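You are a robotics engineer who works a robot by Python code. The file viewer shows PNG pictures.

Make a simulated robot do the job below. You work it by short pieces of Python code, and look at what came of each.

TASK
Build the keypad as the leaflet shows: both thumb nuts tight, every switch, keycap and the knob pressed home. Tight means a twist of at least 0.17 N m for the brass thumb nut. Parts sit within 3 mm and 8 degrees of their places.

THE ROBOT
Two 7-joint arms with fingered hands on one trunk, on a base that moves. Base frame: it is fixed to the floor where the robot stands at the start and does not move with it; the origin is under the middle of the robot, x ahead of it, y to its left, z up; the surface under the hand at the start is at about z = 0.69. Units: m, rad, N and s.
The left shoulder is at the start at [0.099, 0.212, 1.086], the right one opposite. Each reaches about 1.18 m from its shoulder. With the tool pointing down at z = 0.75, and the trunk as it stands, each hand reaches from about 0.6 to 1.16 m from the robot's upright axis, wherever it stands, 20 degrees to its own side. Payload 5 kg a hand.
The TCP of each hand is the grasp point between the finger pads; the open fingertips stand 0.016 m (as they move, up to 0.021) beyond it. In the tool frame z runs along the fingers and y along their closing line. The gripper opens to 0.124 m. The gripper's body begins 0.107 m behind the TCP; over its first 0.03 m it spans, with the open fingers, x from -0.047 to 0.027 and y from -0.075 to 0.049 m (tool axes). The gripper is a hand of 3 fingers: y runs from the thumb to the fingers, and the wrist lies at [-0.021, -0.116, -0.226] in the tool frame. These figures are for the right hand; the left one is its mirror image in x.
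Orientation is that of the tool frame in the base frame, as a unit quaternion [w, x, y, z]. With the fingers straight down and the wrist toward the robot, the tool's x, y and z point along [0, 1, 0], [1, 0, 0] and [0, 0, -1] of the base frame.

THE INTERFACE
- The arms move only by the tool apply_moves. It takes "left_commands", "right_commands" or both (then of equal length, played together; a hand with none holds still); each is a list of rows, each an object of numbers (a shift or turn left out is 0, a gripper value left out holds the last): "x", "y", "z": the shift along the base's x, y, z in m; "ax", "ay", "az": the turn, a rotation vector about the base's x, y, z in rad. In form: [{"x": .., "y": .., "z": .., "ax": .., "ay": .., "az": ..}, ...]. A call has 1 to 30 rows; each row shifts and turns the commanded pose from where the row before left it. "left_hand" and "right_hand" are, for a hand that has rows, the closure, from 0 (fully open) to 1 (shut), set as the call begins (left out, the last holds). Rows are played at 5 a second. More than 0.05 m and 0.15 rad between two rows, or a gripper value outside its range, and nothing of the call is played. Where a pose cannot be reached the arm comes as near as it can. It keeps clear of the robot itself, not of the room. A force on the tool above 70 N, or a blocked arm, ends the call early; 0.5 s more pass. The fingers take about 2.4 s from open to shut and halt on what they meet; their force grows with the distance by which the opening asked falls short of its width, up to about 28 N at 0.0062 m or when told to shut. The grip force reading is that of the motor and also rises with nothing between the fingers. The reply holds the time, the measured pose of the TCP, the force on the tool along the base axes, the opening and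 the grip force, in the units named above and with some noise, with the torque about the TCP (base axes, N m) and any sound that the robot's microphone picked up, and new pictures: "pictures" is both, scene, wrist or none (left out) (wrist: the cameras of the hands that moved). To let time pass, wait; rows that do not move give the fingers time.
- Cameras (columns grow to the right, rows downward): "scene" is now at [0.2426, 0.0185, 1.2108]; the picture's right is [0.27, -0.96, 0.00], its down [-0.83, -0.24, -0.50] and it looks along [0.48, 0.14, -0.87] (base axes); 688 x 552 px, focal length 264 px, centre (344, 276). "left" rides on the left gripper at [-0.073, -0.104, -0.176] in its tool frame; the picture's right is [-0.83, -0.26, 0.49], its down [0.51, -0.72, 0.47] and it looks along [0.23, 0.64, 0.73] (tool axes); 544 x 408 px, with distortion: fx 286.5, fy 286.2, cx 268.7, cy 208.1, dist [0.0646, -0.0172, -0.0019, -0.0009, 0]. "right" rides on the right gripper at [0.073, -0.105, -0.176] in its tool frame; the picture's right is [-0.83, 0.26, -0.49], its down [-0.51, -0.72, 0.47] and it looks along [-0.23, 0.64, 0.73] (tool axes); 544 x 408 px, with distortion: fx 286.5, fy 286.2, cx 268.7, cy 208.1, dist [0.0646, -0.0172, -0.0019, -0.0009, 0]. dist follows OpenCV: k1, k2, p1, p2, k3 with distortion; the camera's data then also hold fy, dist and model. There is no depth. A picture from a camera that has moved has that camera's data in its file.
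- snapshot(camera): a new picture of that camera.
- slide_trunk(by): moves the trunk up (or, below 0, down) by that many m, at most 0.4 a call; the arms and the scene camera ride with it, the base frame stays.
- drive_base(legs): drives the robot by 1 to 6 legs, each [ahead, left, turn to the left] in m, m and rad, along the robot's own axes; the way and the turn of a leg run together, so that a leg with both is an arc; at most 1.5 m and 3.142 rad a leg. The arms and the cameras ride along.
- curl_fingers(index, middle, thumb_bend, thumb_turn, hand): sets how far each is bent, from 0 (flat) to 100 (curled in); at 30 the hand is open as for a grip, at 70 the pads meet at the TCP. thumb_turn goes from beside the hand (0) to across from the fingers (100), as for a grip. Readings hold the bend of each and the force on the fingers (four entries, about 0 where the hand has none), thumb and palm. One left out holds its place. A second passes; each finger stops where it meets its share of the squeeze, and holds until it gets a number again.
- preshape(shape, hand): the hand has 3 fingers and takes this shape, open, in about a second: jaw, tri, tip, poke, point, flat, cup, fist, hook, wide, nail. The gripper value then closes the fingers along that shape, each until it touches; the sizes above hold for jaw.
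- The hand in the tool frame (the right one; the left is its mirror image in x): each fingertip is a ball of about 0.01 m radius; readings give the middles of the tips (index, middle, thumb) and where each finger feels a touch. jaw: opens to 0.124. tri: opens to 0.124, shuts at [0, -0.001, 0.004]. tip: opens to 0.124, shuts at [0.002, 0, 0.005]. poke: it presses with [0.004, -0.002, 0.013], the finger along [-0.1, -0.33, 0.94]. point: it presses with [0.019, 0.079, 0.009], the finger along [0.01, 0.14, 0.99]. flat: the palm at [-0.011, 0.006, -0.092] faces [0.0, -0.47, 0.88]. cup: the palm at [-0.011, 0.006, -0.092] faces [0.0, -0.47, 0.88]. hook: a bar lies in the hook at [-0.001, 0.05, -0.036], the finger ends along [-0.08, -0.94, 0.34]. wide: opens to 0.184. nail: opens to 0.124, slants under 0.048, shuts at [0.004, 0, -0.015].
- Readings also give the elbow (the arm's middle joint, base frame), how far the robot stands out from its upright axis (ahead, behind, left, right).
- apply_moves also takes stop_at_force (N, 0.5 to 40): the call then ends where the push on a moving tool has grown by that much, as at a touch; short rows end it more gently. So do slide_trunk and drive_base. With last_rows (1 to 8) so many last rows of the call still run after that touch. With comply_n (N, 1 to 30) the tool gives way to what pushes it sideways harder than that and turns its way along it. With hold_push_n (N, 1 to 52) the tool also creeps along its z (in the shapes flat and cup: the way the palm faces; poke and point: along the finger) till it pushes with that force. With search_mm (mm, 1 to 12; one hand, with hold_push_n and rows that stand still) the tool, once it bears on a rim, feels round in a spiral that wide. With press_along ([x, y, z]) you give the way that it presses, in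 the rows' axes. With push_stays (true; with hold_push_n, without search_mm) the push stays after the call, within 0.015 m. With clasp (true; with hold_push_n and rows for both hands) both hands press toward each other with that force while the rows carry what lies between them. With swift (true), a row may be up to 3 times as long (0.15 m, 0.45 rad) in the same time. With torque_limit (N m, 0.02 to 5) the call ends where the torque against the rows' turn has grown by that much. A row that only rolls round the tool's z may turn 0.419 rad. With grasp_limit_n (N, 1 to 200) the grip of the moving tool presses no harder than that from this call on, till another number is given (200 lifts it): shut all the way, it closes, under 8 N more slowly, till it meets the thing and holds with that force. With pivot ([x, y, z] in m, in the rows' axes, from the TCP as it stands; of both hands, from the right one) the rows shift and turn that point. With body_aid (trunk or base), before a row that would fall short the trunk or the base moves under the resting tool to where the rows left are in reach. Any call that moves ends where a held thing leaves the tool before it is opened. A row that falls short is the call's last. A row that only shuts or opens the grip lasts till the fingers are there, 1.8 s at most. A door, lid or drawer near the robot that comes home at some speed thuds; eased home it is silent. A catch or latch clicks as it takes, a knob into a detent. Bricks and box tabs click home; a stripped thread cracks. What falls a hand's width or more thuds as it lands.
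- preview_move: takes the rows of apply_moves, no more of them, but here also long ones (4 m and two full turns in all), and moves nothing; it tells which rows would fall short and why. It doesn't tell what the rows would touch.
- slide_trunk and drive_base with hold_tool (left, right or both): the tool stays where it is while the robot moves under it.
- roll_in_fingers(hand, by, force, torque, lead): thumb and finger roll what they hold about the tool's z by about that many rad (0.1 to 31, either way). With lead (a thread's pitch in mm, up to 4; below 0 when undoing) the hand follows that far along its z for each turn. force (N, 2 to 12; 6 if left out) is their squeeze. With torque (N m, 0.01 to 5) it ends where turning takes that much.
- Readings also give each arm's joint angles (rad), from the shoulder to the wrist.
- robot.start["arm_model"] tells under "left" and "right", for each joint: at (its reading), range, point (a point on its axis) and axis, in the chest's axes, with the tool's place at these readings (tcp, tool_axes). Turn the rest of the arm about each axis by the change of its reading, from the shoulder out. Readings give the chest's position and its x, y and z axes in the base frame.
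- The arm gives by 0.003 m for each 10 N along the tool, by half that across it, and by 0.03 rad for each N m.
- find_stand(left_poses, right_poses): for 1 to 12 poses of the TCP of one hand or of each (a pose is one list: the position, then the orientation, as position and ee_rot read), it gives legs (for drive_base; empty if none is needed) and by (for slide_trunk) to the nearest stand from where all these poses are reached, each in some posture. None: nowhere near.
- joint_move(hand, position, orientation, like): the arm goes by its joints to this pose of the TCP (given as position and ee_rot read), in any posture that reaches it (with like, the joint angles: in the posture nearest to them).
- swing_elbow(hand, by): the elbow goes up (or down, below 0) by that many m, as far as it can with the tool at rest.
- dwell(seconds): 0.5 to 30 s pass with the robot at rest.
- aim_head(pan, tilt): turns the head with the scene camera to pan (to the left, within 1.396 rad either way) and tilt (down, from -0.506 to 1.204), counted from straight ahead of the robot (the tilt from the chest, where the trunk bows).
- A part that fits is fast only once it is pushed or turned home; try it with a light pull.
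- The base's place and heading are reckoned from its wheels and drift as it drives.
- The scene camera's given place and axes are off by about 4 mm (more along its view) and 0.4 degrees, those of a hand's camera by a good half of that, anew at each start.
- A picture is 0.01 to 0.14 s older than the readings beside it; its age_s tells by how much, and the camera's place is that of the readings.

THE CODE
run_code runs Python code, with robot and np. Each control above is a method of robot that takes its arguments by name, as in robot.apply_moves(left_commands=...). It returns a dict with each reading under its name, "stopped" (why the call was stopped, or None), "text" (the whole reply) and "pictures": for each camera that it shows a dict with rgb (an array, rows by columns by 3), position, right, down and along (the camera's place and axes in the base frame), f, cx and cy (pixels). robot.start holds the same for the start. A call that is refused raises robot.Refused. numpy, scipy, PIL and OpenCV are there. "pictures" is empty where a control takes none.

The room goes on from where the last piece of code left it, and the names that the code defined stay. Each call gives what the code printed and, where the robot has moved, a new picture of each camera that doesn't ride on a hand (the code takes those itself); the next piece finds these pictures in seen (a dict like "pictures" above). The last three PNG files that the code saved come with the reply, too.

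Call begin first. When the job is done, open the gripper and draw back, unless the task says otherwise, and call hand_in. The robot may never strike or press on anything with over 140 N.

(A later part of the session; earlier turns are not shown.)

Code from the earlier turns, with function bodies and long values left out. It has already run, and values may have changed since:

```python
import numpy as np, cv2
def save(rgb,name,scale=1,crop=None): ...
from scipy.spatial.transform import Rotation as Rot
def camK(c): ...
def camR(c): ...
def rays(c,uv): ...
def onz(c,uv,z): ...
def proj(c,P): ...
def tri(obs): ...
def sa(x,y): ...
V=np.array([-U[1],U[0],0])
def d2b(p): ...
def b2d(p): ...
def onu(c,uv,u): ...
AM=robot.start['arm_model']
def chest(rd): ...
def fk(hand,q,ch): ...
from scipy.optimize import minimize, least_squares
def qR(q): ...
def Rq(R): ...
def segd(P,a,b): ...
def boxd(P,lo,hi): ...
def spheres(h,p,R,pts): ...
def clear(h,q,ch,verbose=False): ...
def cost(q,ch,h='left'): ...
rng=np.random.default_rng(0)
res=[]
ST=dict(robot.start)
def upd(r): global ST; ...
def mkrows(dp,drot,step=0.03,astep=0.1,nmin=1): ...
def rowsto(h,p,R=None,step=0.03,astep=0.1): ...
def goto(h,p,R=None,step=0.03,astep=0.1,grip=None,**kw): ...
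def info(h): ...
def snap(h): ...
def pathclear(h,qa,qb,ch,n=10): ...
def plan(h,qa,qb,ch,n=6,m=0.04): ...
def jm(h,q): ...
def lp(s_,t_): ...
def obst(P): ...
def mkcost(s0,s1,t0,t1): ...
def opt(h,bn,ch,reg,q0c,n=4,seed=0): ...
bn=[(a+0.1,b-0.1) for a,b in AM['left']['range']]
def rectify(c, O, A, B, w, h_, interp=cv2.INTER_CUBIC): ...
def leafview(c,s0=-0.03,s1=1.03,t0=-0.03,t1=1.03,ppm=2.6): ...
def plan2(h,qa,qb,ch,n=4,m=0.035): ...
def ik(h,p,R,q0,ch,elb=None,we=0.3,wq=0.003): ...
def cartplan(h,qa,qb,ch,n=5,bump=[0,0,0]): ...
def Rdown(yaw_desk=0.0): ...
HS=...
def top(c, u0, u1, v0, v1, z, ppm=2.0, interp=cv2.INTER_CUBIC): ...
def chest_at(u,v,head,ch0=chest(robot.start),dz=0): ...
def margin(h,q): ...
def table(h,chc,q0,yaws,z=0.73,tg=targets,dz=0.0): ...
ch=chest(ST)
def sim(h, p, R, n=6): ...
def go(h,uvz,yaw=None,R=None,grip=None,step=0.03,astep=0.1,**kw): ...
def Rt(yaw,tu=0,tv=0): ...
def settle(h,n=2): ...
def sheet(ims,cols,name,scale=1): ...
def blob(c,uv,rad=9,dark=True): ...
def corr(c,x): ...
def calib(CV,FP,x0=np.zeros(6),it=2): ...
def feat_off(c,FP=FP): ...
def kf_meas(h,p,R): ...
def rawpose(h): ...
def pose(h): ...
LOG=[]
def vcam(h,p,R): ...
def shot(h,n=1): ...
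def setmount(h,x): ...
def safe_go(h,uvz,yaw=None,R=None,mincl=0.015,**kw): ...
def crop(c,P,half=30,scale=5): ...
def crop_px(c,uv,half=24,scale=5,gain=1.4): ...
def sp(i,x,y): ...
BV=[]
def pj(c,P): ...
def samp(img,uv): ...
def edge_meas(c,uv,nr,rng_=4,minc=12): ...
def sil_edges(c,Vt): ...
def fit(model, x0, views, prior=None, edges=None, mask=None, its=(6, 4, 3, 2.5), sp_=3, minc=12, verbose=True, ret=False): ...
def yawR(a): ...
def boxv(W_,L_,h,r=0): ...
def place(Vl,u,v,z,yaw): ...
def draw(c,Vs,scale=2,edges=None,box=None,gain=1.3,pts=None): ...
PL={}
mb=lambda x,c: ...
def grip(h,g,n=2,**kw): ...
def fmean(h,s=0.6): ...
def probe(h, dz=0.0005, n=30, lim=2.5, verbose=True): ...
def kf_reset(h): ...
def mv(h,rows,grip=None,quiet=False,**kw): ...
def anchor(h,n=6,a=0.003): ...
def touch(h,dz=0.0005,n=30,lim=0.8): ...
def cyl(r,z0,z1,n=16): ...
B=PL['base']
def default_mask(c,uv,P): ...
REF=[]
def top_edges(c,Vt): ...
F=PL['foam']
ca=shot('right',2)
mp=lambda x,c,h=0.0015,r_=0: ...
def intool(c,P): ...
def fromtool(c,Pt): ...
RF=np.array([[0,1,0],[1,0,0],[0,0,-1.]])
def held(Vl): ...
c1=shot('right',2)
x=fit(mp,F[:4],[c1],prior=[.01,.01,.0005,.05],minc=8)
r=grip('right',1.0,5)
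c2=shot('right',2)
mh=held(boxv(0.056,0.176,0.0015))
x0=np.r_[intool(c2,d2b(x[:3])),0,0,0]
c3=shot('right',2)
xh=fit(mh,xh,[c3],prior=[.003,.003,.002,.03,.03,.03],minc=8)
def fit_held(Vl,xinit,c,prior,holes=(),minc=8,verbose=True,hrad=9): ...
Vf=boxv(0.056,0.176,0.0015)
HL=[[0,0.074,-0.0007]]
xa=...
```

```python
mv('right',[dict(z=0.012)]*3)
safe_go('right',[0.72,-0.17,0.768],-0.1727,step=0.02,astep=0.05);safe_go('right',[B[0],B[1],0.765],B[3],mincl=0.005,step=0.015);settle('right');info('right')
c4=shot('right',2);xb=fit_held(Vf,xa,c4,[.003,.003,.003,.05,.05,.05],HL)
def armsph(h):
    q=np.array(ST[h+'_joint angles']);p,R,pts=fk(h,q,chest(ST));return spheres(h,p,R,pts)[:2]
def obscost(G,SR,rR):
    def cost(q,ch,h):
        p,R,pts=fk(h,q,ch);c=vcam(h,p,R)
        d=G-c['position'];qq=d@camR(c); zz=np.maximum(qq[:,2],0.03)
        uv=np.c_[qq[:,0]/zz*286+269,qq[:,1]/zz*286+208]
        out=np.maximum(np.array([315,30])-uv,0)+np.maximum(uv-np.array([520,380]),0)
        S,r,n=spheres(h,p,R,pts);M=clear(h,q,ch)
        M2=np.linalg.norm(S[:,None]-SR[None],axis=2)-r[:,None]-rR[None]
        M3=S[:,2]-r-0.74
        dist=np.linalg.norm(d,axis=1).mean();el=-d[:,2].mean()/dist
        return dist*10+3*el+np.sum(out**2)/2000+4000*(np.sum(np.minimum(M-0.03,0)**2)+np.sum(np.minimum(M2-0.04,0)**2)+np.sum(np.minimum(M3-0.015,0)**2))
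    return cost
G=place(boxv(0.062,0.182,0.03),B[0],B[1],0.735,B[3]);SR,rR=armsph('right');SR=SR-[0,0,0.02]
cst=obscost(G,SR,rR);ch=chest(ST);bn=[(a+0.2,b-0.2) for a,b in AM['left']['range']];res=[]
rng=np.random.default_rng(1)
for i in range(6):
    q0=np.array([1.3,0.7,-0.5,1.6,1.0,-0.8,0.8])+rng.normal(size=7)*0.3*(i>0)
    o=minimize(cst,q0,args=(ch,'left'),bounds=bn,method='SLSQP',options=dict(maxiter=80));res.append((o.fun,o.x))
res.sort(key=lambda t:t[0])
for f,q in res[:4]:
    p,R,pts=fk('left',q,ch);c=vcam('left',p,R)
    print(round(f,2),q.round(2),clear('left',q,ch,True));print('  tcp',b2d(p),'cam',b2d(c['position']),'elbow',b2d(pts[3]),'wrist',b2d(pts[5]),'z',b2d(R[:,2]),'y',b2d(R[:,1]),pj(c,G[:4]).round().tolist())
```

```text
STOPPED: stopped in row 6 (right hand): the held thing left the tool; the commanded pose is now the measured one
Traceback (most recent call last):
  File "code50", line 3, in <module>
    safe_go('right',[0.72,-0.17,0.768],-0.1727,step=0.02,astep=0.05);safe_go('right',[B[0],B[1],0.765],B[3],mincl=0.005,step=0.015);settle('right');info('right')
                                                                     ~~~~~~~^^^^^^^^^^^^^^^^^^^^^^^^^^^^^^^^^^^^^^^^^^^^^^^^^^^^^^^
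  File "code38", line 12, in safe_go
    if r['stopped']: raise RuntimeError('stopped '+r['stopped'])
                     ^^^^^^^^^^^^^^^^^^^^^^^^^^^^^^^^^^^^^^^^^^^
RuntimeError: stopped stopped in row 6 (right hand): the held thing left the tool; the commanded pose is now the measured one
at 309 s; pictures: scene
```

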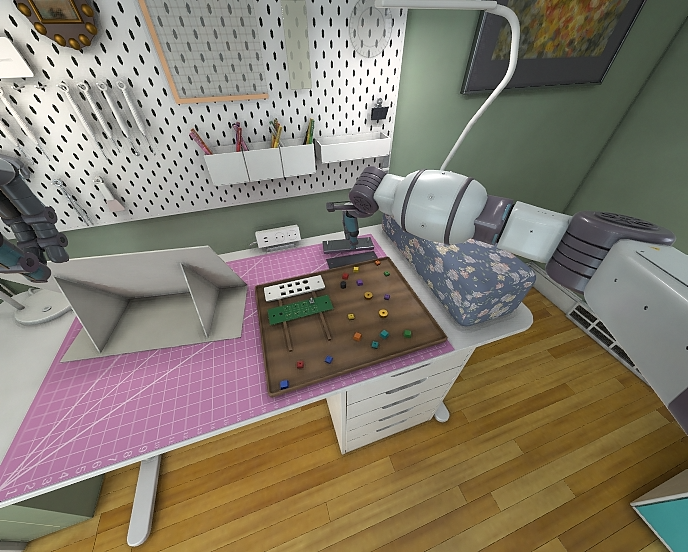

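```python
for l_ in LOG[-3:]:
    print([x for x in l_[3].split('\n') if x.startswith('right_f') or x.startswith('right_pos') or 'stop' in x or 'sound' in x or x.startswith('time') or 'right_b' in x])
print(LOG[-1][3][-600:])
info('right')
grip('right',0.6,3);anchor('right',4)
DV=[]
for u,v,z,yaw in [(0.80,-0.27,0.785,-0.17),(0.74,-0.28,0.79,0.0),(0.68,-0.27,0.79,0.0)]:
    safe_go('right',[u,v,z],yaw,mincl=0.005);settle('right');DV.append(shot('right',2))
sheet([c['rgb'][:,:330] for c in DV],3,'a.png',1.4)
```

```text
['time_s: 303.8', 'right_position: [0.4635, 0.1977, 0.7696]', 'right_ft_torque: [0.02, 0.01, -0.01]', 'right_finger_gap: 0.0502', 'right_bend: [54.0, 53.0, 54.0, 100.0]', 'right_finger forces: [4.9, 2.0, 0.0, 0.1, 6.7, 0.0]', 'right_fingertips: [[0.0096, 0.035, 0.0049], [-0.0148, 0.0351, 0.005], [0.0007, -0.0368, 0.0036]]']
['time_s: 307.4', 'right_position: [0.7363, 0.069, 0.7671]', 'right_ft_torque: [-0.03, 0.01, 0.03]', 'right_finger_gap: 0.0509', 'right_bend: [54.0, 54.0, 54.0, 100.0]', 'right_finger forces: [4.3, 2.8, 0.0, 0.1, 6.1, 0.1]', 'right_fingertips: [[0.0083, 0.034, 0.0058], [-0.0148, 0.0351, 0.005], [-0.0007, -0.0374, 0.0031]]']
['time_s: 308.9', 'right_position: [0.789, 0.0761, 0.7673]', 'right_ft_torque: [0.03, 0.02, -0.01]', 'right_finger_gap: 0.0317', 'right_bend: [60.0, 58.0, 60.0, 100.0]', 'right_finger forces: [0.0, 0.0, 0.0, 0.1, 0.1, 0.0]', 'right_fingertips: [[0.0082, 0.0255, 0.0045], [-0.0156, 0.0272, 0.0052], [0.0006, -0.0274, 0.0036]]', 'stopped in row 6 (right hand): the held thing left the tool; the commanded pose is now the measured one']
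.0006, -0.0274, 0.0036]]
right_joint angles: [1.854, 0.689, -1.382, 1.414, 0.834, -1.103, 0.939]
right_elbow: [0.4016, -0.301, 1.0219]
right joints allow a turn about the tool's z of: [2.094, -1.92]
trunk travel left (down, up): [-0.325, 0.239]
robot x, y, heading: [-0.1767, 0.0535, 0.255]
stands out: [1.014, 0.29, 0.698, 0.577]
chest position: [-0.1053, 0.0713, 1.1453]
chest axes: [[0.8045, 0.2091, -0.5559], [-0.2512, 0.9679, 0.0004], [0.5381, 0.1393, 0.8313]]
head pan, tilt: [-0.248, 0.75]
stopped in row 6 (right hand): the held thing left the tool; the commanded pose is now the measured one
right t 308.9 desk [ 0.7722 -0.1788  0.7673] base [0.789  0.0761 0.7673] F [0.2, 0.1, 0.2] gap 0.0317 ff [0.0, 0.0, 0.0, 0.1, 0.1, 0.0] elbow [ 0.285  -0.4131  1.0219] q [1.854, 0.689, -1.382, 1.414, 0.834, -1.103, 0.939] (np.float64(0.069), 'cups', 'hand')
at 319 s; pictures: scene, a.png
```

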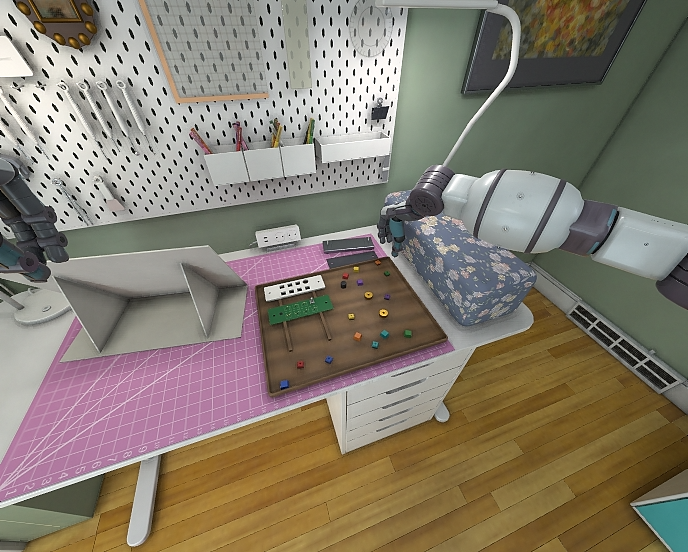

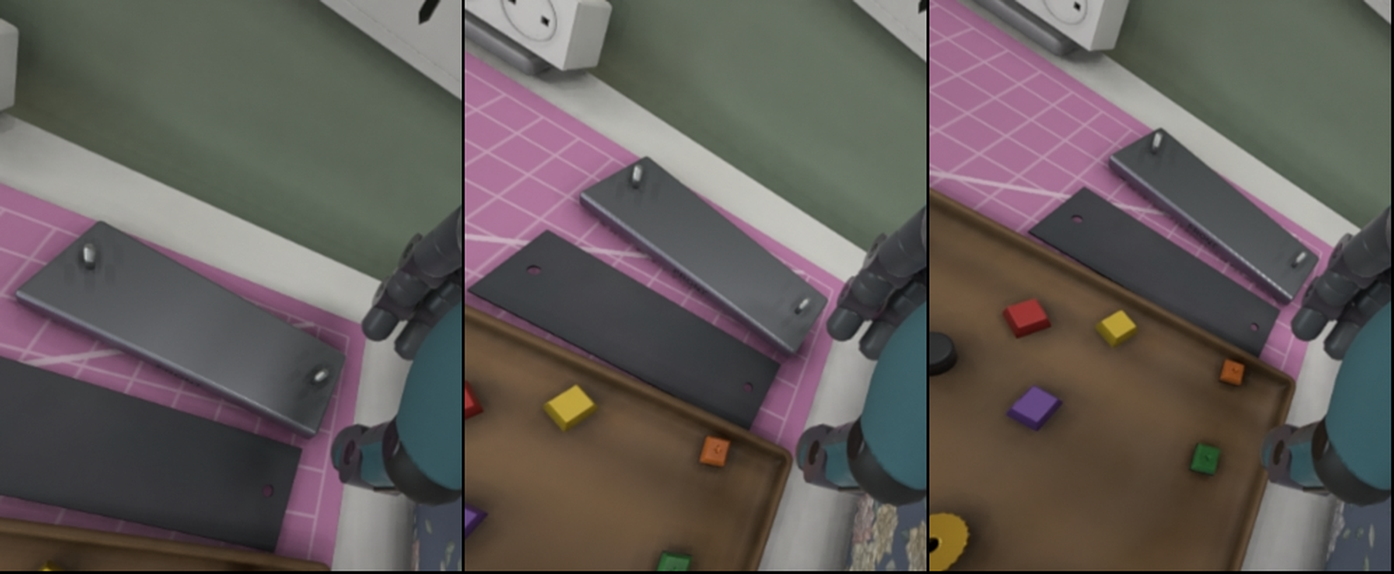

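```python
P=b2d(np.array([onz(DV[1],[(x/1.4-332,y/1.4)],0.694)[0] for x,y in ((534,270),(748,387))]));print(P)
F2=fit(mp,[*P.mean(0)[:2],0.694,np.arctan2(*( (P[0]-P[1])[[0,1]]*[-1,1]))],DV,prior=[.01,.01,.005,.05],minc=12)
print(fit(mb,B,DV,prior=[.01,.01,.001,.05,.0001,.0001,.0001]),B)
print('tray rim',[b2d(tri(o)[0]) for o in ([(DV[1],(789/1.4-332,455/1.4)),(DV[2],(1293/1.4-664,380/1.4)),(BV[1],sp(1,731,484))],)])
save(top(DV[1],0.66,0.9,-0.32,-0.05,0.694,3),'a.png')
safe_go('right',[0.56,-0.12,0.86],0.0);info('right');info('left')
def armsph(h):
    q=np.array(ST[h+'_joint angles']);p,R,pts=fk(h,q,chest(ST));return spheres(h,p,R,pts)[:2]
def obscost(G,SR,rR,vd=None,wel=3,zmin=0.74):
    def cost(q,ch,h):
        p,R,pts=fk(h,q,ch);c=vcam(h,p,R)
        d=G-c['position'];qq=d@camR(c); zz=np.maximum(qq[:,2],0.03)
        uv=np.c_[qq[:,0]/zz*286+269,qq[:,1]/zz*286+208]
        out=np.maximum(np.array([315,30])-uv,0)+np.maximum(uv-np.array([520,380]),0)
        S,r,n=spheres(h,p,R,pts);M=clear(h,q,ch)
        M2=np.linalg.norm(S[:,None]-SR[None],axis=2)-r[:,None]-rR[None]
        M3=S[:,2]-r-zmin
        dist=np.linalg.norm(d,axis=1).mean();el=-d[:,2].mean()/dist*wel
        if vd is not None: el=30*(1-d.mean(0)@vd/np.linalg.norm(d.mean(0)))
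        return dist*10+el+np.sum(out**2)/2000+4000*(np.sum(np.minimum(M-0.03,0)**2)+np.sum(np.minimum(M2-0.04,0)**2)+np.sum(np.minimum(M3-0.015,0)**2))
    return cost
def optobs(cst,G,n=5,qc=[1.3,0.7,-0.5,1.6,1.0,-0.8,0.8],show=2):
    ch=chest(ST);bn=[(a+0.2,b-0.2) for a,b in AM['left']['range']];res=[];rng=np.random.default_rng(1)
    for i in range(n):
        q0=np.array(qc)+rng.normal(size=7)*0.3*(i>0)
        o=minimize(cst,q0,args=(ch,'left'),bounds=bn,method='SLSQP',options=dict(maxiter=80));res.append((o.fun,o.x))
    res.sort(key=lambda t:t[0])
    for f,q in res[:show]:
        p,R,pts=fk('left',q,ch);c=vcam('left',p,R)
        print(round(f,2),q.round(2),clear('left',q,ch,True));print('  tcp',b2d(p),'cam',b2d(c['position']),'elbow',b2d(pts[3]),'wrist',b2d(pts[5]),'z',b2d(R[:,2]),'y',b2d(R[:,1]),pj(c,G[:4]).round().tolist())
    return res
p,R=pose('right');G=p+np.array([[0,0.05,0.02],[0,-0.05,0.02],[0,0.05,-0.05],[0,-0.05,-0.05]])@R.T
SR,rR=armsph('right');res=optobs(obscost(G,SR,rR,vd=-R[:,0]),G)
```

```text
[[ 0.7622 -0.1036  0.694 ]
 [ 0.754  -0.2528  0.694 ]]
fit n 465 med|e| 0.30 inl 0.87 [ 0.7571 -0.1781  0.6966 -0.0568]
fit n 379 med|e| 0.20 inl 0.97 [ 0.8349 -0.1861  0.7074 -0.1753  0.0634  0.1813  0.0014]
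[ 0.8349 -0.1861  0.7074 -0.1753  0.0634  0.1813  0.0014] [ 0.8345 -0.1863  0.7087 -0.1727  0.0617  0.1813  0.0037]
tray rim [array([ 0.7204, -0.2932,  0.7067])]
right t 320.6 desk [ 0.5604 -0.1196  0.8605] base [0.5693 0.0648 0.8605] F [-0.6, 0.6, 1.0] gap 0.0479 ff [0.1, 0.0, 0.1, 0.0, 0.0, 0.1] elbow [ 0.1894 -0.5037  1.0526] q [1.861, 0.962, -1.325, 2.098, 0.859, -1.332, 1.089] (np.float64(0.138), 'bolster', 'fore')
left t 320.6 desk [0.4522 0.3463 1.0695] base [0.3186 0.4721 1.0695] F [0.1, -0.2, 0.2] gap 0.0137 ff [0.1, 0.1, 0.0, 0.0, 0.0, 0.1] elbow [0.2281 0.6883 1.0074] q [1.576, 0.99, -0.408, 2.368, 1.126, -2.005, 1.021] (np.float64(0.118), 'stand', 'fing')
3.19 [ 2.1   0.81 -1.9   1.96  1.37  0.56 -1.48] (np.float64(0.028), 'stand', 'cam')
  tcp [ 0.6045 -0.001   0.9882] cam [0.5239 0.1638 0.8718] elbow [0.3304 0.6092 1.1029] wrist [0.4909 0.224  0.954 ] z [ 0.807  -0.5736  0.1406] y [-0.5905 -0.7819  0.1995] [[446.0, 135.0], [394.0, 23.0], [367.0, 174.0], [315.0, 81.0]]
3.19 [-0.95  2.35  1.13  1.96 -1.73 -0.63  1.66] (np.float64(0.028), 'stand', 'cam')
  tcp [ 0.6037 -0.0001  0.9897] cam [0.5247 0.1655 0.8733] elbow [0.337  0.6023 1.1304] wrist [0.4919 0.2258 0.9555] z [ 0.8025 -0.5792  0.1433] y [-0.5967 -0.7783  0.1955] [[448.0, 135.0], [395.0, 23.0], [369.0, 174.0], [316.0, 81.0]]
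at 321 s; pictures: scene, a.png
```

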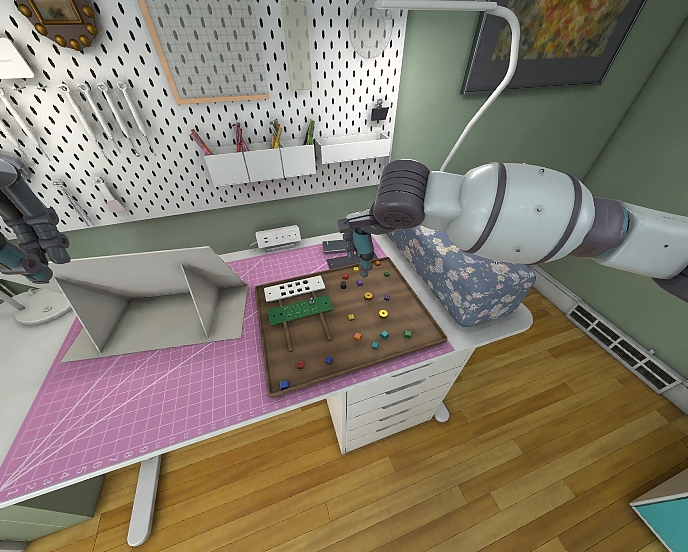

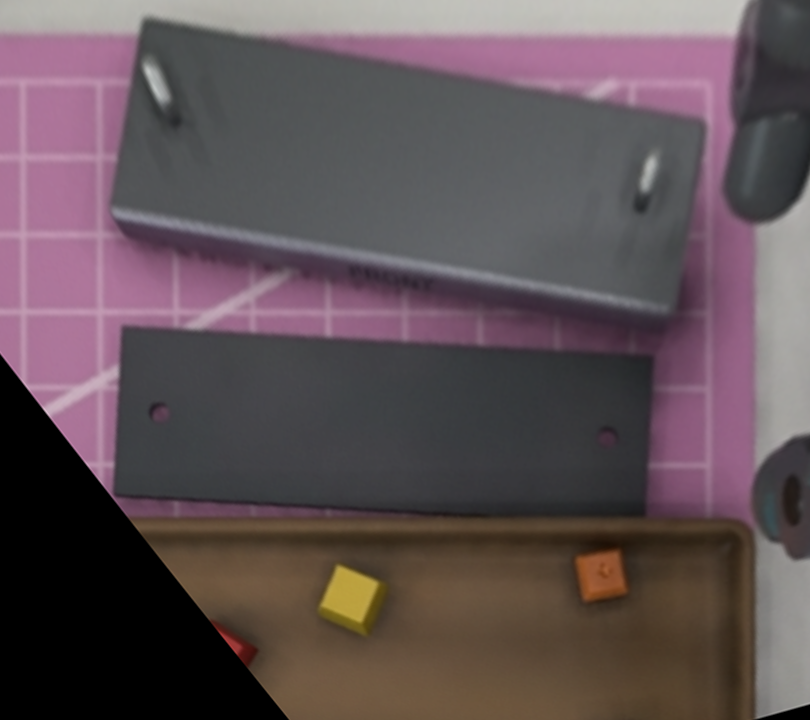

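```python
safe_go('right',[0.44,-0.02,0.98],0.35);info('right')
p,R=pose('right');G=p+np.array([[0,0.04,0.02],[0,-0.04,0.02],[0,0.04,-0.04],[0,-0.04,-0.04]])@R.T
SR,rR=armsph('right');res=optobs(obscost(G,SR,rR,vd=-R[:,0]),G,n=6,qc=[1.3,0.9,-0.4,2.2,1.0,-1.0,1.0],show=4)
```

```text
right t 322.5 desk [ 0.4401 -0.02    0.9803] base [0.4236 0.121  0.9803] F [0.7, -0.2, 0.0] gap 0.0479 ff [0.1, 0.0, 0.0, 0.0, 0.0, 0.1] elbow [ 0.213  -0.4919  1.1052] q [2.035, 0.929, -1.232, 2.358, 1.14, -1.431, 0.99] (np.float64(0.177), 'stand', 'hand')
1.17 [ 1.25  0.62 -1.11  2.17  0.62 -0.47  2.35] (np.float64(0.119), 'stand', 'hand')
  tcp [ 0.4156 -0.1199  0.8975] cam [0.4038 0.0763 0.9901] elbow [0.2353 0.5442 0.82  ] wrist [0.3563 0.1272 0.9086] z [-0.2117 -0.9691  0.1264] y [ 0.8301 -0.2466 -0.5001] [[311.0, 74.0], [317.0, 294.0], [537.0, 20.0], [531.0, 321.0]]
1.17 [ 1.25  0.62 -1.11  2.17  0.61 -0.47  2.35] (np.float64(0.119), 'stand', 'hand')
  tcp [ 0.4156 -0.1199  0.8975] cam [0.4038 0.0764 0.9901] elbow [0.2359 0.5445 0.8209] wrist [0.3563 0.1272 0.9086] z [-0.2118 -0.9691  0.1264] y [ 0.8301 -0.2466 -0.5001] [[311.0, 74.0], [317.0, 293.0], [537.0, 20.0], [531.0, 321.0]]
1.62 [ 1.37  0.78 -1.02  2.1   0.81 -0.48  0.88] (np.float64(0.057), 'stand', 'hand')
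  tcp [ 0.5177 -0.0136  0.8808] cam [0.3879 0.1226 0.9897] elbow [0.2464 0.6049 0.8887] wrist [0.4392 0.2133 0.965 ] z [ 0.0162 -0.7383 -0.6743] y [ 0.765  -0.4251  0.4839] [[310.0, 170.0], [492.0, 183.0], [318.0, 43.0], [538.0, 19.0]]
1.67 [ 1.75  0.86 -1.54  2.1   2.66  0.28 -0.63] (np.float64(0.06), 'stand', 'hand')
  tcp [ 0.5157 -0.0267  0.9046] cam [0.3868 0.127  0.9883] elbow [0.2915 0.6269 0.9986] wrist [0.4303 0.2106 0.9376] z [ 0.008  -0.8817 -0.4717] y [ 0.8254 -0.2604  0.5009] [[310.0, 212.0], [477.0, 266.0], [341.0, 102.0], [536.0, 131.0]]
at 322 s; pictures: scene
```

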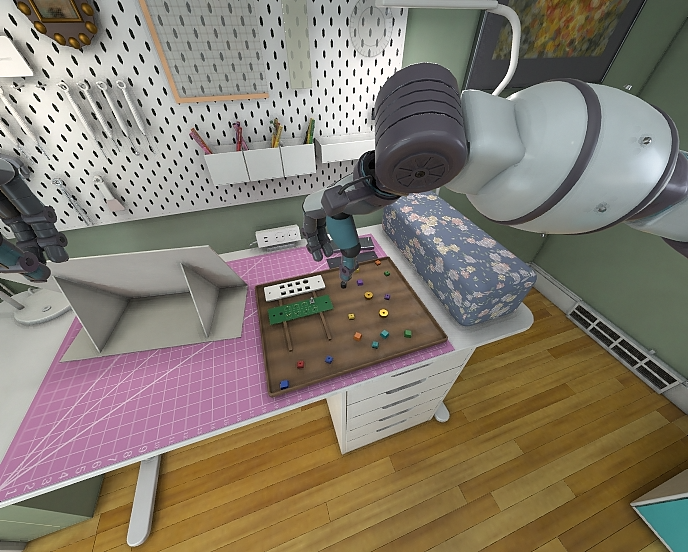

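```python
qo=res[2][1];ch=chest(ST);po,Ro,_=fk('left',qo,ch)
safe_go('right',[0.44,-0.2,1.03],0.35)
kf_reset('left');LHOME=pose('left')
print(sim('left',po+[0,0,0.05],Ro,8))
safe_go('left',b2d(po)+[-0.03,0,0.06],R=Ro,mincl=0.03);safe_go('left',b2d(po),R=Ro,mincl=0.03);info('left')
safe_go('right',[0.44,-0.02,1.03],0.35,grip=0.55);safe_go('right',[0.44,-0.02,0.985],0.35);info('right')
c=shot('left',2);save(c['rgb'],'a.png',2)
```

```text
((np.float64(0.037), 'stand', 'fing'), np.float64(0.0), np.float64(0.38))
left t 328.4 desk [ 0.5182 -0.0127  0.8809] base [0.4953 0.1527 0.8809] F [0.3, -0.6, -0.9] gap 0.0137 ff [0.0, 0.0, 0.0, 0.0, 0.0, 0.0] elbow [0.2104 0.5632 0.8103] q [1.161, 0.644, -0.747, 2.096, 0.929, -0.641, 0.611] (np.float64(0.056), 'stand', 'hand')
right t 331.0 desk [ 0.4403 -0.0198  0.9849] base [0.4237 0.1213 0.9849] F [-0.5, 0.3, 0.9] gap 0.0539 ff [0.0, 0.0, 0.1, 0.0, 0.0, 0.1] elbow [ 0.2143 -0.4953  1.1101] q [2.051, 0.923, -1.241, 2.349, 1.159, -1.429, 0.983] (np.float64(0.174), 'stand', 'hand')
at 331 s; pictures: scene, a.png
```

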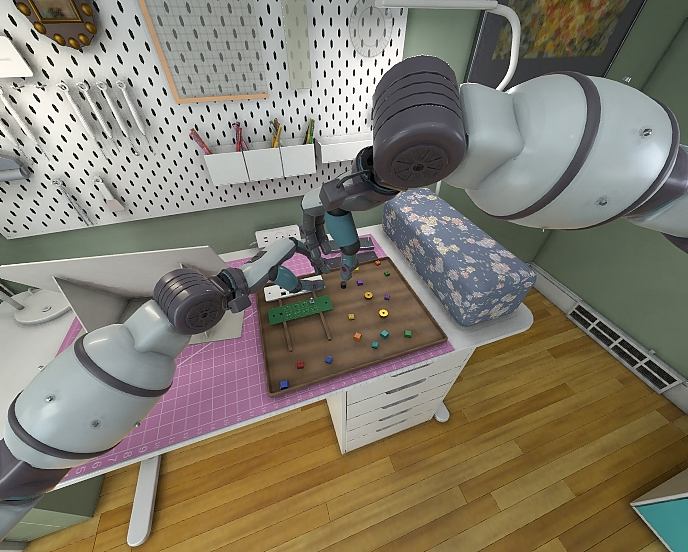

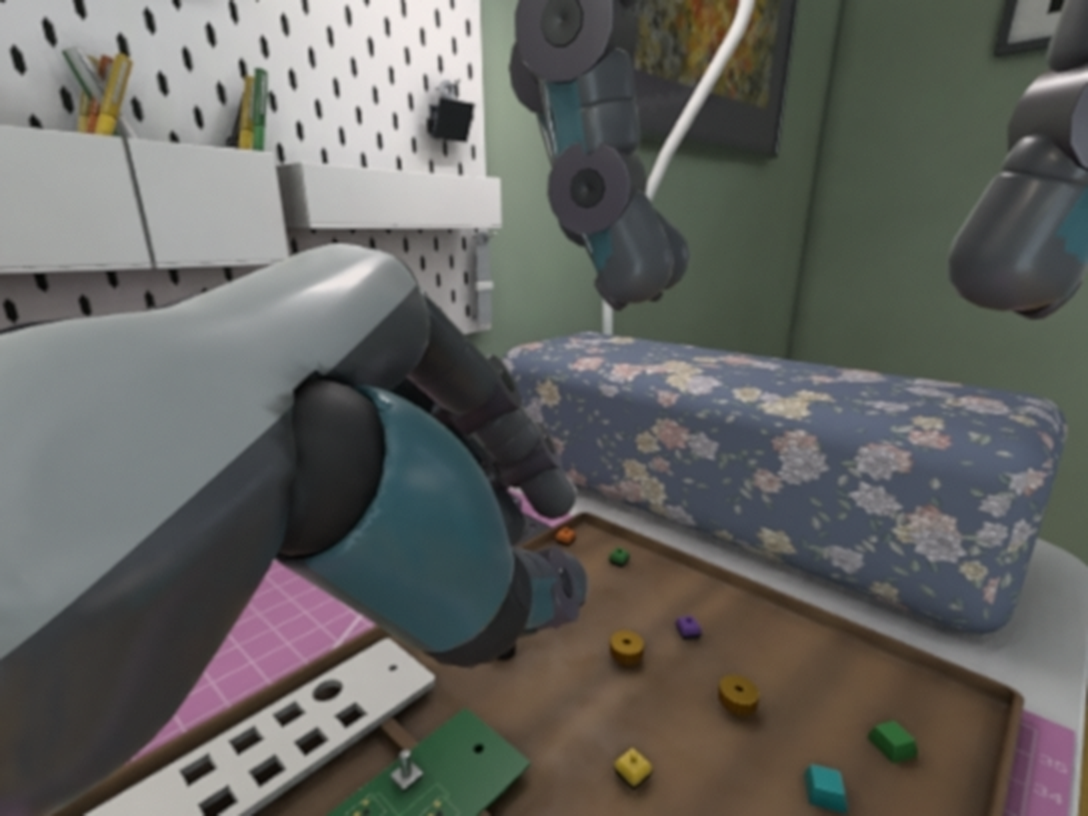

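```python
def side(c,p,R,x=0.003,yr=0.055,z0=-0.045,z1=0.025,ppm=4.6,tips=None,gain=1.7):
    im=rectify(c,p+R@[x,yr,z0],R@[0,-2*yr,0],R@[0,0,z1-z0],int(2*yr*1000*ppm),int((z1-z0)*1000*ppm))
    im=np.clip(im.astype(float)*gain,0,255).astype(np.uint8);ov=im.copy()
    for y in np.arange(-0.05,0.051,0.01): cv2.line(ov,(int((yr-y)*1000*ppm),0),(int((yr-y)*1000*ppm),999),(255,255,0) if abs(y)<1e-6 else (255,255,255),1)
    for z in np.arange(-0.04,0.031,0.01): cv2.line(ov,(0,int((z-z0)*1000*ppm)),(999,int((z-z0)*1000*ppm)),(255,255,0) if abs(z)<1e-6 else (255,255,255),1)
    im=cv2.addWeighted(im,0.75,ov,0.25,0)
    if tips is not None:
        for t in tips: cv2.circle(im,(int((yr-t[1])*1000*ppm),int((t[2]-z0)*1000*ppm)),2,(255,0,0),-1)
    return im
go('right',[0.44,-0.02,0.975]);ims=[];SV=[]
for shp,gs in (('jaw',(0.57,)),('tip',(0.87,)),('nail',(0.54,0.6,0.8,0.88))):
    upd(robot.preshape(shape=shp,hand='right'))
    for g in gs:
        grip('right',g,8,grasp_limit_n=20);c=shot('left',3);p,R=pose('right');SV.append((c,p,R));im=side(c,p,R,tips=ST['right_fingertips'])
        cv2.putText(im,f"{shp} {ST['right_finger_gap']}",(5,310),0,0.7,(255,255,0),2);ims.append(im);print(shp,g,ST['right_finger_gap'],ST['right_fingertips'])
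sheet(ims,2,'a.png')
```

```text
jaw 0.57 0.0521 [[0.008, 0.0364, 0.0051], [-0.0148, 0.0355, 0.0045], [0.0004, -0.0371, 0.0043]]
tip 0.87 0.0129 [[0.0015, 0.0171, 0.0057], [-0.0124, -0.0035, -0.0567], [0.0002, -0.0192, 0.0038]]
nail 0.54 0.057 [[0.0012, 0.0385, -0.0073], [-0.0124, -0.0035, -0.0567], [0.0019, -0.0386, -0.009]]
nail 0.6 0.0496 [[0.0032, 0.0355, -0.0134], [-0.0131, -0.005, -0.0568], [0.0029, -0.0356, -0.0152]]
nail 0.8 0.0256 [[0.0055, 0.0222, -0.0137], [-0.0131, -0.005, -0.0568], [0.0035, -0.0245, -0.0164]]
nail 0.88 0.0154 [[0.0051, 0.017, -0.0144], [-0.0124, -0.0044, -0.057], [0.0029, -0.0183, -0.0164]]
at 351 s; pictures: scene, a.png
```

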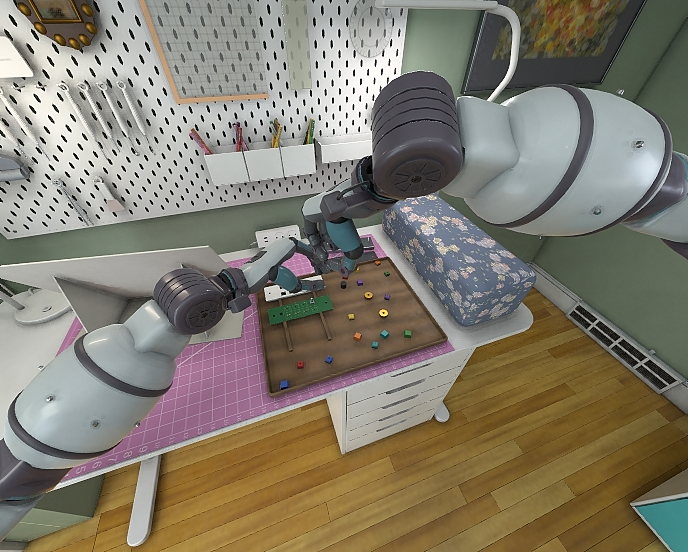

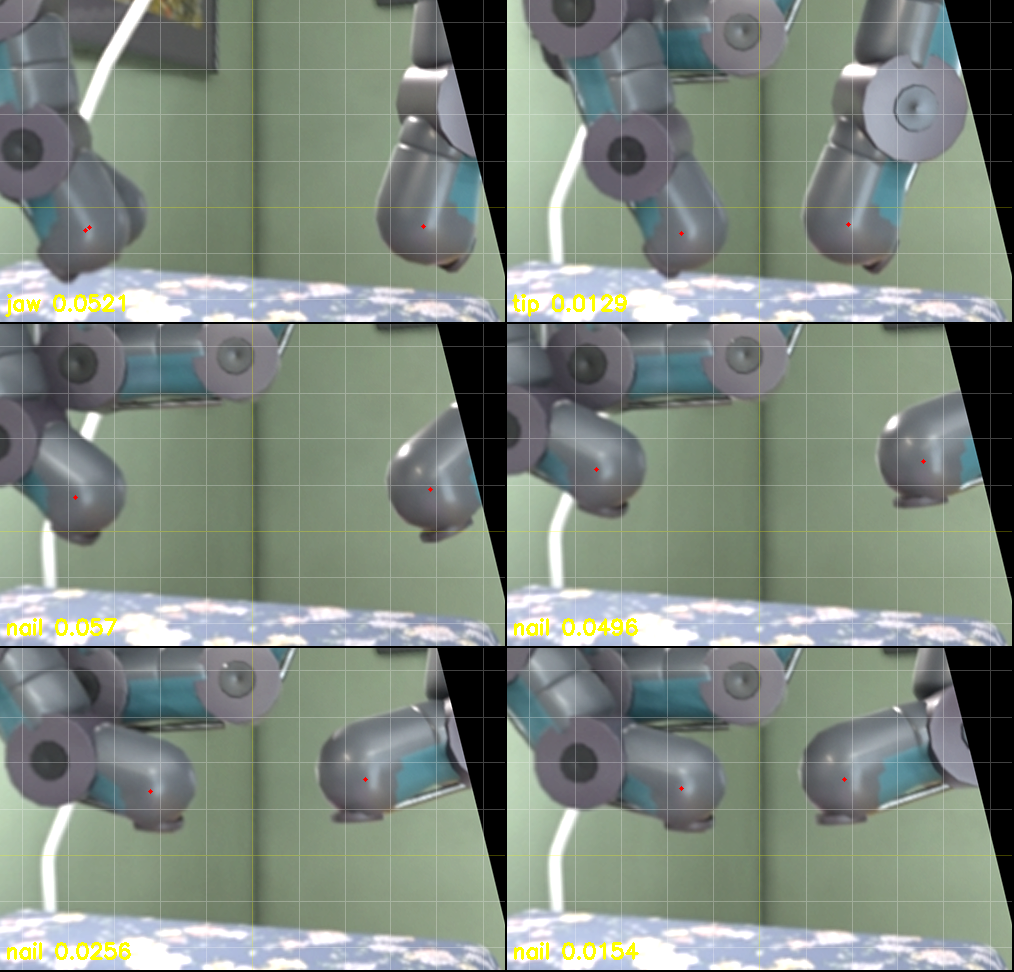

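```python
safe_go('right',[0.44,-0.02,1.03],0.35,grip=0.8);safe_go('right',[0.46,-0.2,1.03],0.2)
safe_go('left',b2d(po)+[-0.06,0,0.08],R=Ro,mincl=0.03)
safe_go('left',[0.38,0.30,1.0],-0.3,mincl=0.03);info('left')
MV=[]
for u,v,z,yaw in [(0.68,-0.1,0.78,0.0),(0.78,-0.08,0.77,0.3),(0.82,-0.09,0.78,0.8),(0.78,0.0,0.77,-0.1)]:
    try: safe_go('right',[u,v,z],yaw,mincl=0.01)
    except RuntimeError as e: print(e);continue
    settle('right');MV.append(shot('right',2))
sheet([c['rgb'][:,:330] for c in MV],2,'a.png',1.5)
```

```text
Traceback (most recent call last):
  File "code56", line 4, in <module>
    safe_go('left',[0.38,0.30,1.0],-0.3,mincl=0.03);info('left')
    ~~~~~~~^^^^^^^^^^^^^^^^^^^^^^^^^^^^^^^^^^^^^^^^
  File "code38", line 10, in safe_go
    if s_[0][0]<mincl or not pv.startswith('every'): raise RuntimeError(f'unsafe {s_} {pv[:300]}')
                                                     ^^^^^^^^^^^^^^^^^^^^^^^^^^^^^^^^^^^^^^^^^^^^^
RuntimeError: unsafe ((np.float64(0.092), 'stand', 'fing'), np.float64(0.036), np.float64(0.05)) left hand would fall short: row 7, 8, 9, 11 (row 7: joint 4 at its end (1 is at the shoulder); short by 0.01 m and 0.035 rad; the last pose is in reach with the trunk moved by -0.1 m; with body_aid the robot looks for a place from which the rows are in reach)
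left fingertips at the last pose, as now
at 355 s; pictures: scene
```

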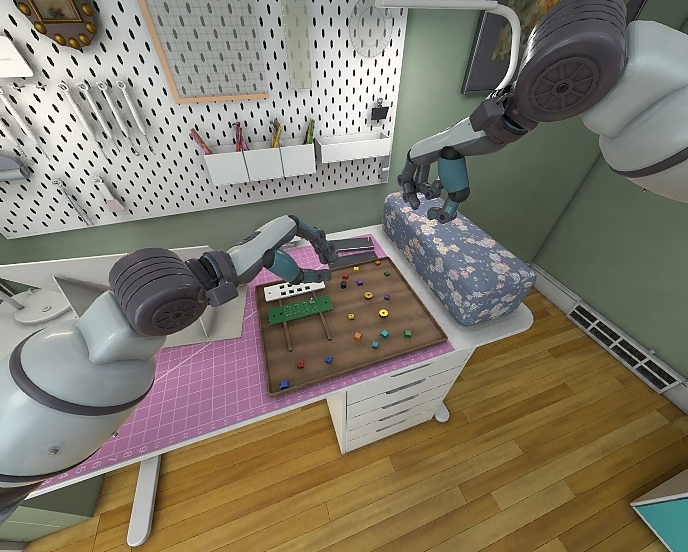

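```python
LPARK=(np.array([0.47,0.33,1.07]),Rot.from_rotvec(V*-0.15).as_matrix()@Rdown(-0.35))
print(sim('left',d2b(LPARK[0]),LPARK[1],8))
safe_go('left',LPARK[0],R=LPARK[1],mincl=0.03);info('left')
MV=[]
for u,v,z,yaw in [(0.68,-0.1,0.78,0.0),(0.78,-0.08,0.77,0.3),(0.82,-0.09,0.78,0.8),(0.78,0.0,0.77,-0.1)]:
    try: safe_go('right',[u,v,z],yaw,mincl=0.01)
    except RuntimeError as e: print(e);continue
    settle('right');MV.append(shot('right',2))
sheet([c['rgb'][:,:330] for c in MV],2,'a.png',1.5)
```

```text
((np.float64(0.073), 'stand', 'fing'), np.float64(0.0), np.float64(0.14))
left t 358.3 desk [0.4695 0.3295 1.0699] base [0.3403 0.4617 1.0699] F [0.2, -0.3, 0.0] gap 0.0137 ff [0.0, 0.1, 0.1, 0.0, 0.0, 0.0] elbow [0.1702 0.7331 1.0515] q [1.587, 1.18, -0.501, 2.372, 1.222, -1.543, 0.688] (np.float64(0.118), 'stand', 'fing')
at 369 s; pictures: scene, a.png
```

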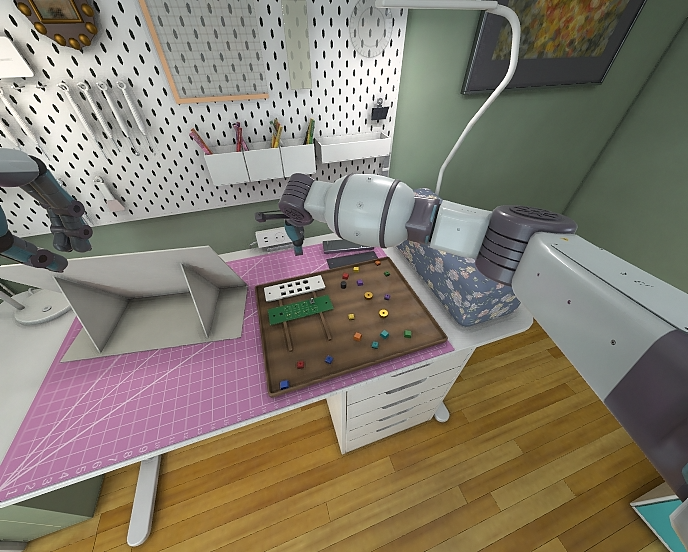

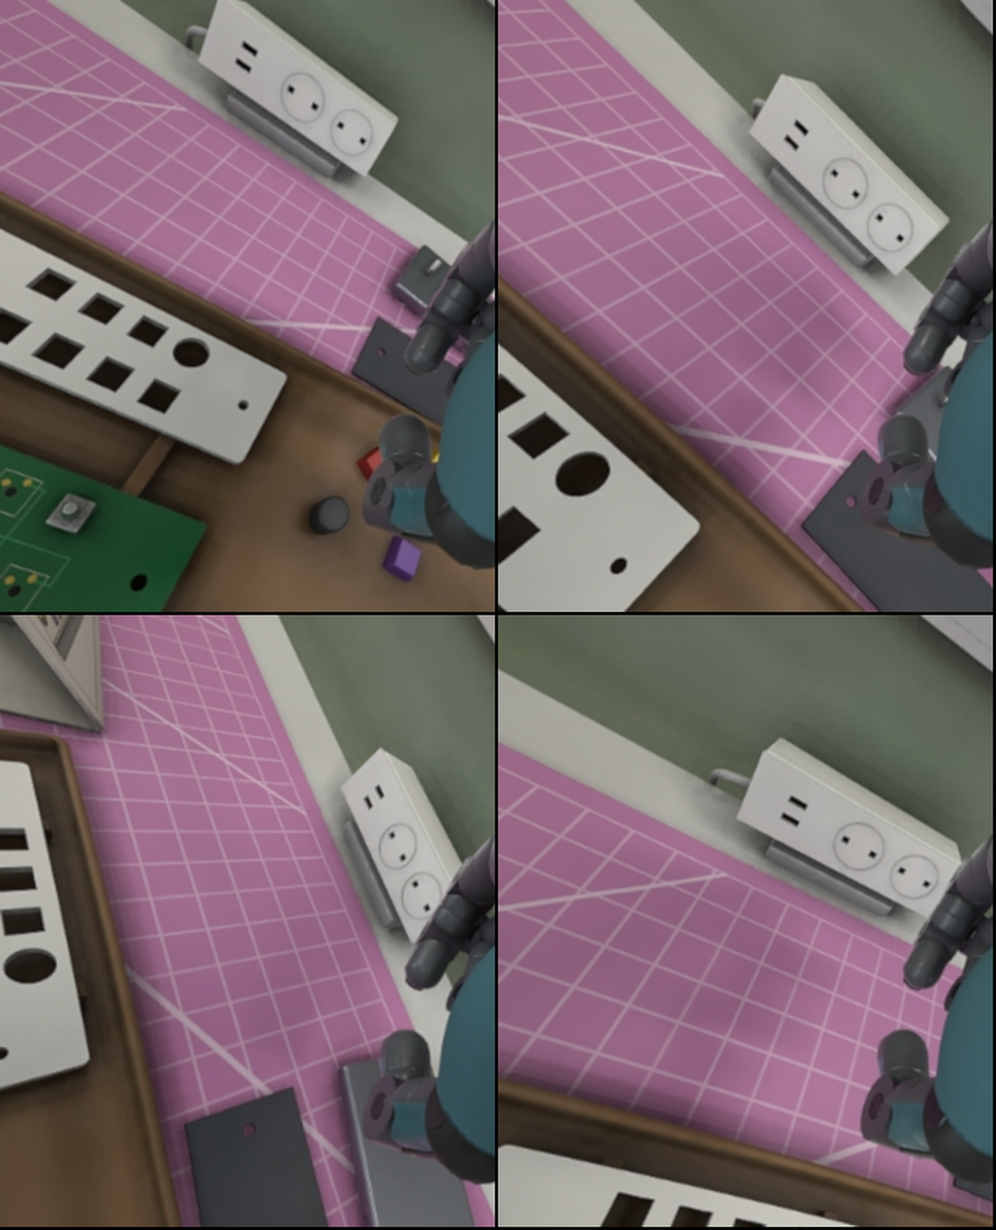

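```python
def s2(i,x,y): return (x/1.5-(i%2)*332,y/1.5-(i//2)*410)
for k,o in dict(faceBL=[(0,198,62),(1,750,130),(2,342,790),(3,738,819)],faceTL=[(1,783,74),(2,381,749),(3,767,754)],faceBR=[(0,365,175),(1,897,274),(2,416,940)],faceTR=[(0,398,120),(1,948,221)],brL=[(0,228,104),(1,770,180),(2,346,828),(3,768,852)],brR=[(0,332,177),(1,867,268),(2,390,928),(3,889,914)]).items():
    P,e=tri([(MV[i],s2(i,x,y)) for i,x,y in o]);print(k,b2d(P),np.abs(e).max())
# tray back rim: line fit from several views
def line_tri(obs):
    # obs: (cam, uv1, uv2) on a line that runs along v; returns u,z at v=0 and slope
    def f(x):
        e=[]
        for c,a,b in obs:
            n=np.cross(*rays(c,[a,b]));n/=np.linalg.norm(n)
            for v in (-0.05,0.05): e.append((d2b([x[0]+x[2]*v,v,x[1]])-c['position'])@n)
        return np.array(e)
    o=least_squares(f,[0.72,0.71,0]);return o.x,o.fun.round(4)
print('rim outer',line_tri([(MV[0],s2(0,0,193),s2(0,350,375)),(MV[1],s2(1,500,280),s2(1,860,610)),(MV[2],s2(2,68,742),s2(2,182,1225)),(MV[3],s2(3,500,1079),s2(3,990,1204))]))
save(top(MV[2],0.64,0.93,-0.14,0.16,0.694,3),'a.png');save(top(MV[1],0.64,0.93,-0.14,0.16,0.708,3),'b.png')
print('wall',b2d(onz(MV[3],[s2(3,500,670),s2(3,700,775)],0.692)))
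```

```text
faceBL [0.9013 0.1204 0.7159] 1.9
faceTL [0.9147 0.1177 0.7636] 1.0
faceBR [ 0.9029 -0.0294  0.7162] 1.0
faceTR [ 0.9442 -0.0301  0.7534] 0.0
brL [0.9034 0.0943 0.6951] 1.9
brR [ 0.9028 -0.0069  0.6952] 1.6
rim outer (array([ 0.7228,  0.7053, -0.0022]), array([ 0.0006,  0.0003, -0.0024, -0.0014, -0.0005,  0.0003,  0.0025,  0.0009]))
wall [[0.9417 0.2808 0.692 ]
 [0.9438 0.1598 0.692 ]]
at 369 s; pictures: a.png, b.png
```

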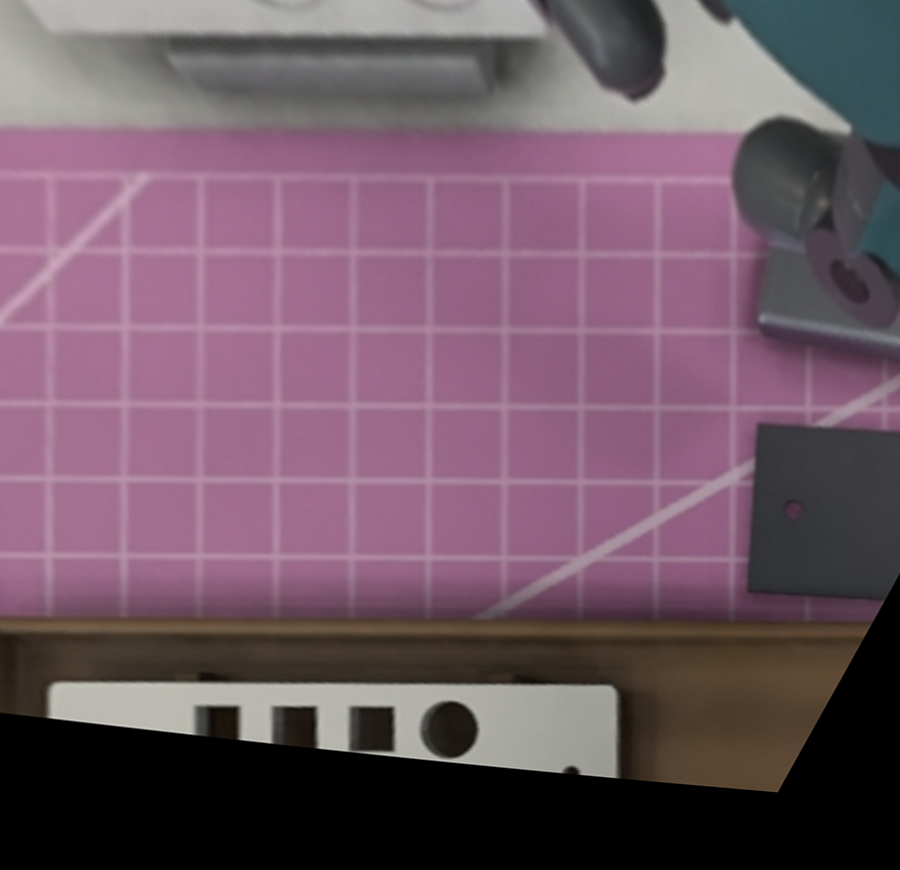

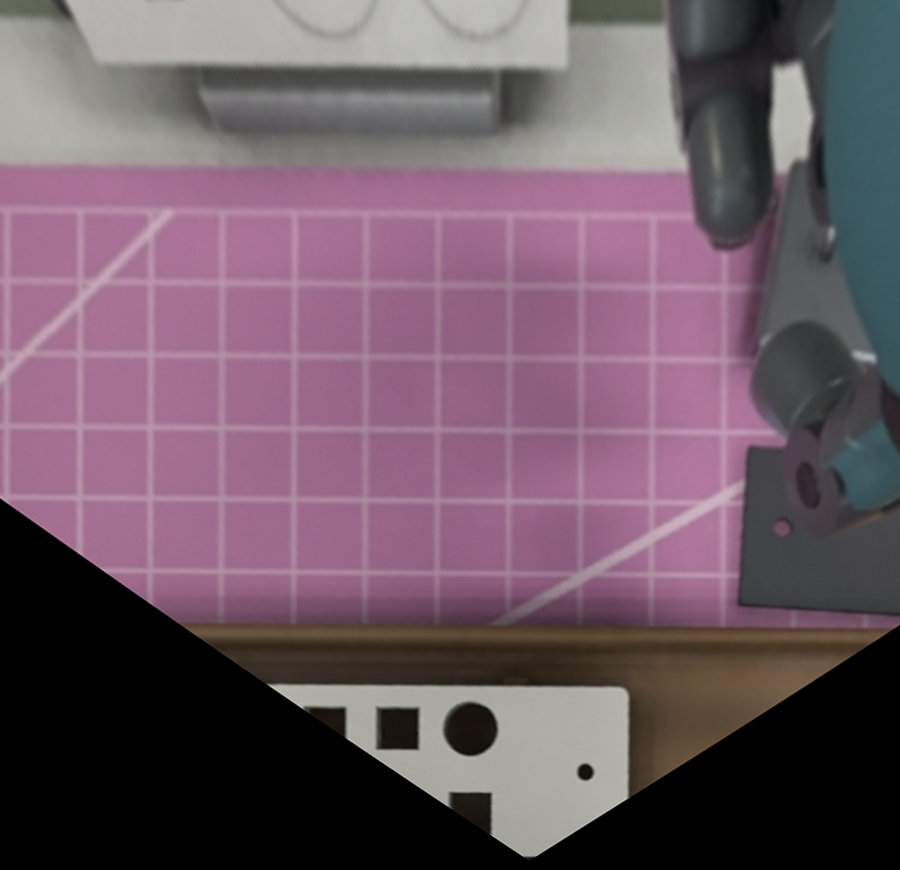

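```python
def obst(P):
    P=b2d(P)
    return dict(peg=boxd(P,[0.925,-0.4,0.87],[2,1.2,2]),wall=0.943-P[:,0],cups=boxd(P,[0.865,-0.35,0.955],[1,0.19,1.05]),pens=boxd(P,[0.875,-0.13,1.0],[1,0.21,1.12]),
      lampL=segd(P,[0.77,0.33,1.35],[0.73,0.65,1.33])-0.025,lampR=segd(P,[0.744,-0.21,1.317],[0.714,-0.46,1.316])-0.025,
      stand=(P@HS[:,:3].T+HS[:,3]).max(1),bolster=boxd(P,[0.37,-0.6,0.7],[0.93,-0.36,0.87]),power=boxd(P,[0.90,-0.03,0.69],[0.95,0.125,0.765]))
upd(robot.preshape(shape='jaw',hand='right'));grip('right',0.9,8)
safe_go('right',[0.76,-0.14,0.75],-0.057);go('right',[0.7595,-0.14,0.716],step=0.01);o=touch('right',0.0007,16,0.8)
mv('right',[dict(z=-0.002),dict(z=0)]);print(ST['right_finger forces'],ST['right_wrist_force'])
ca=shot('right');xa=fit(mp,F2,[ca],prior=[.01,.01,.0003,.05])
def rel(h,duvz,step=0.005,**kw): return mv(h,mkrows(d2b(duvz),np.zeros(3),step),**kw)
rel('right',[0.002,0.02,0],0.003);settle('right');print(ST['right_finger forces'],ST['right_wrist_force'])
cb=shot('right');sheet([c['rgb'][100:,:330] for c in (ca,cb)],2,'a.png',1.6)
```

```text
[(0.7139, 0.3), (0.7133, 0.0), (0.7125, 0.0), (0.7118, 0.3), (0.7111, 2.1)] [0.1 0.  0.  0.1 1.9 0. ]
[0.1, 0.0, 0.1, 0.0, 4.9, 0.0] [0.0, 0.4, 3.7]
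fit n 40 med|e| 0.08 inl 1.00 [ 0.7535 -0.1779  0.6965 -0.0592]
[1.2, 0.0, 0.1, 0.0, 2.8, 0.0] [0.4, -1.8, 4.3]
at 383 s; pictures: scene, a.png
```

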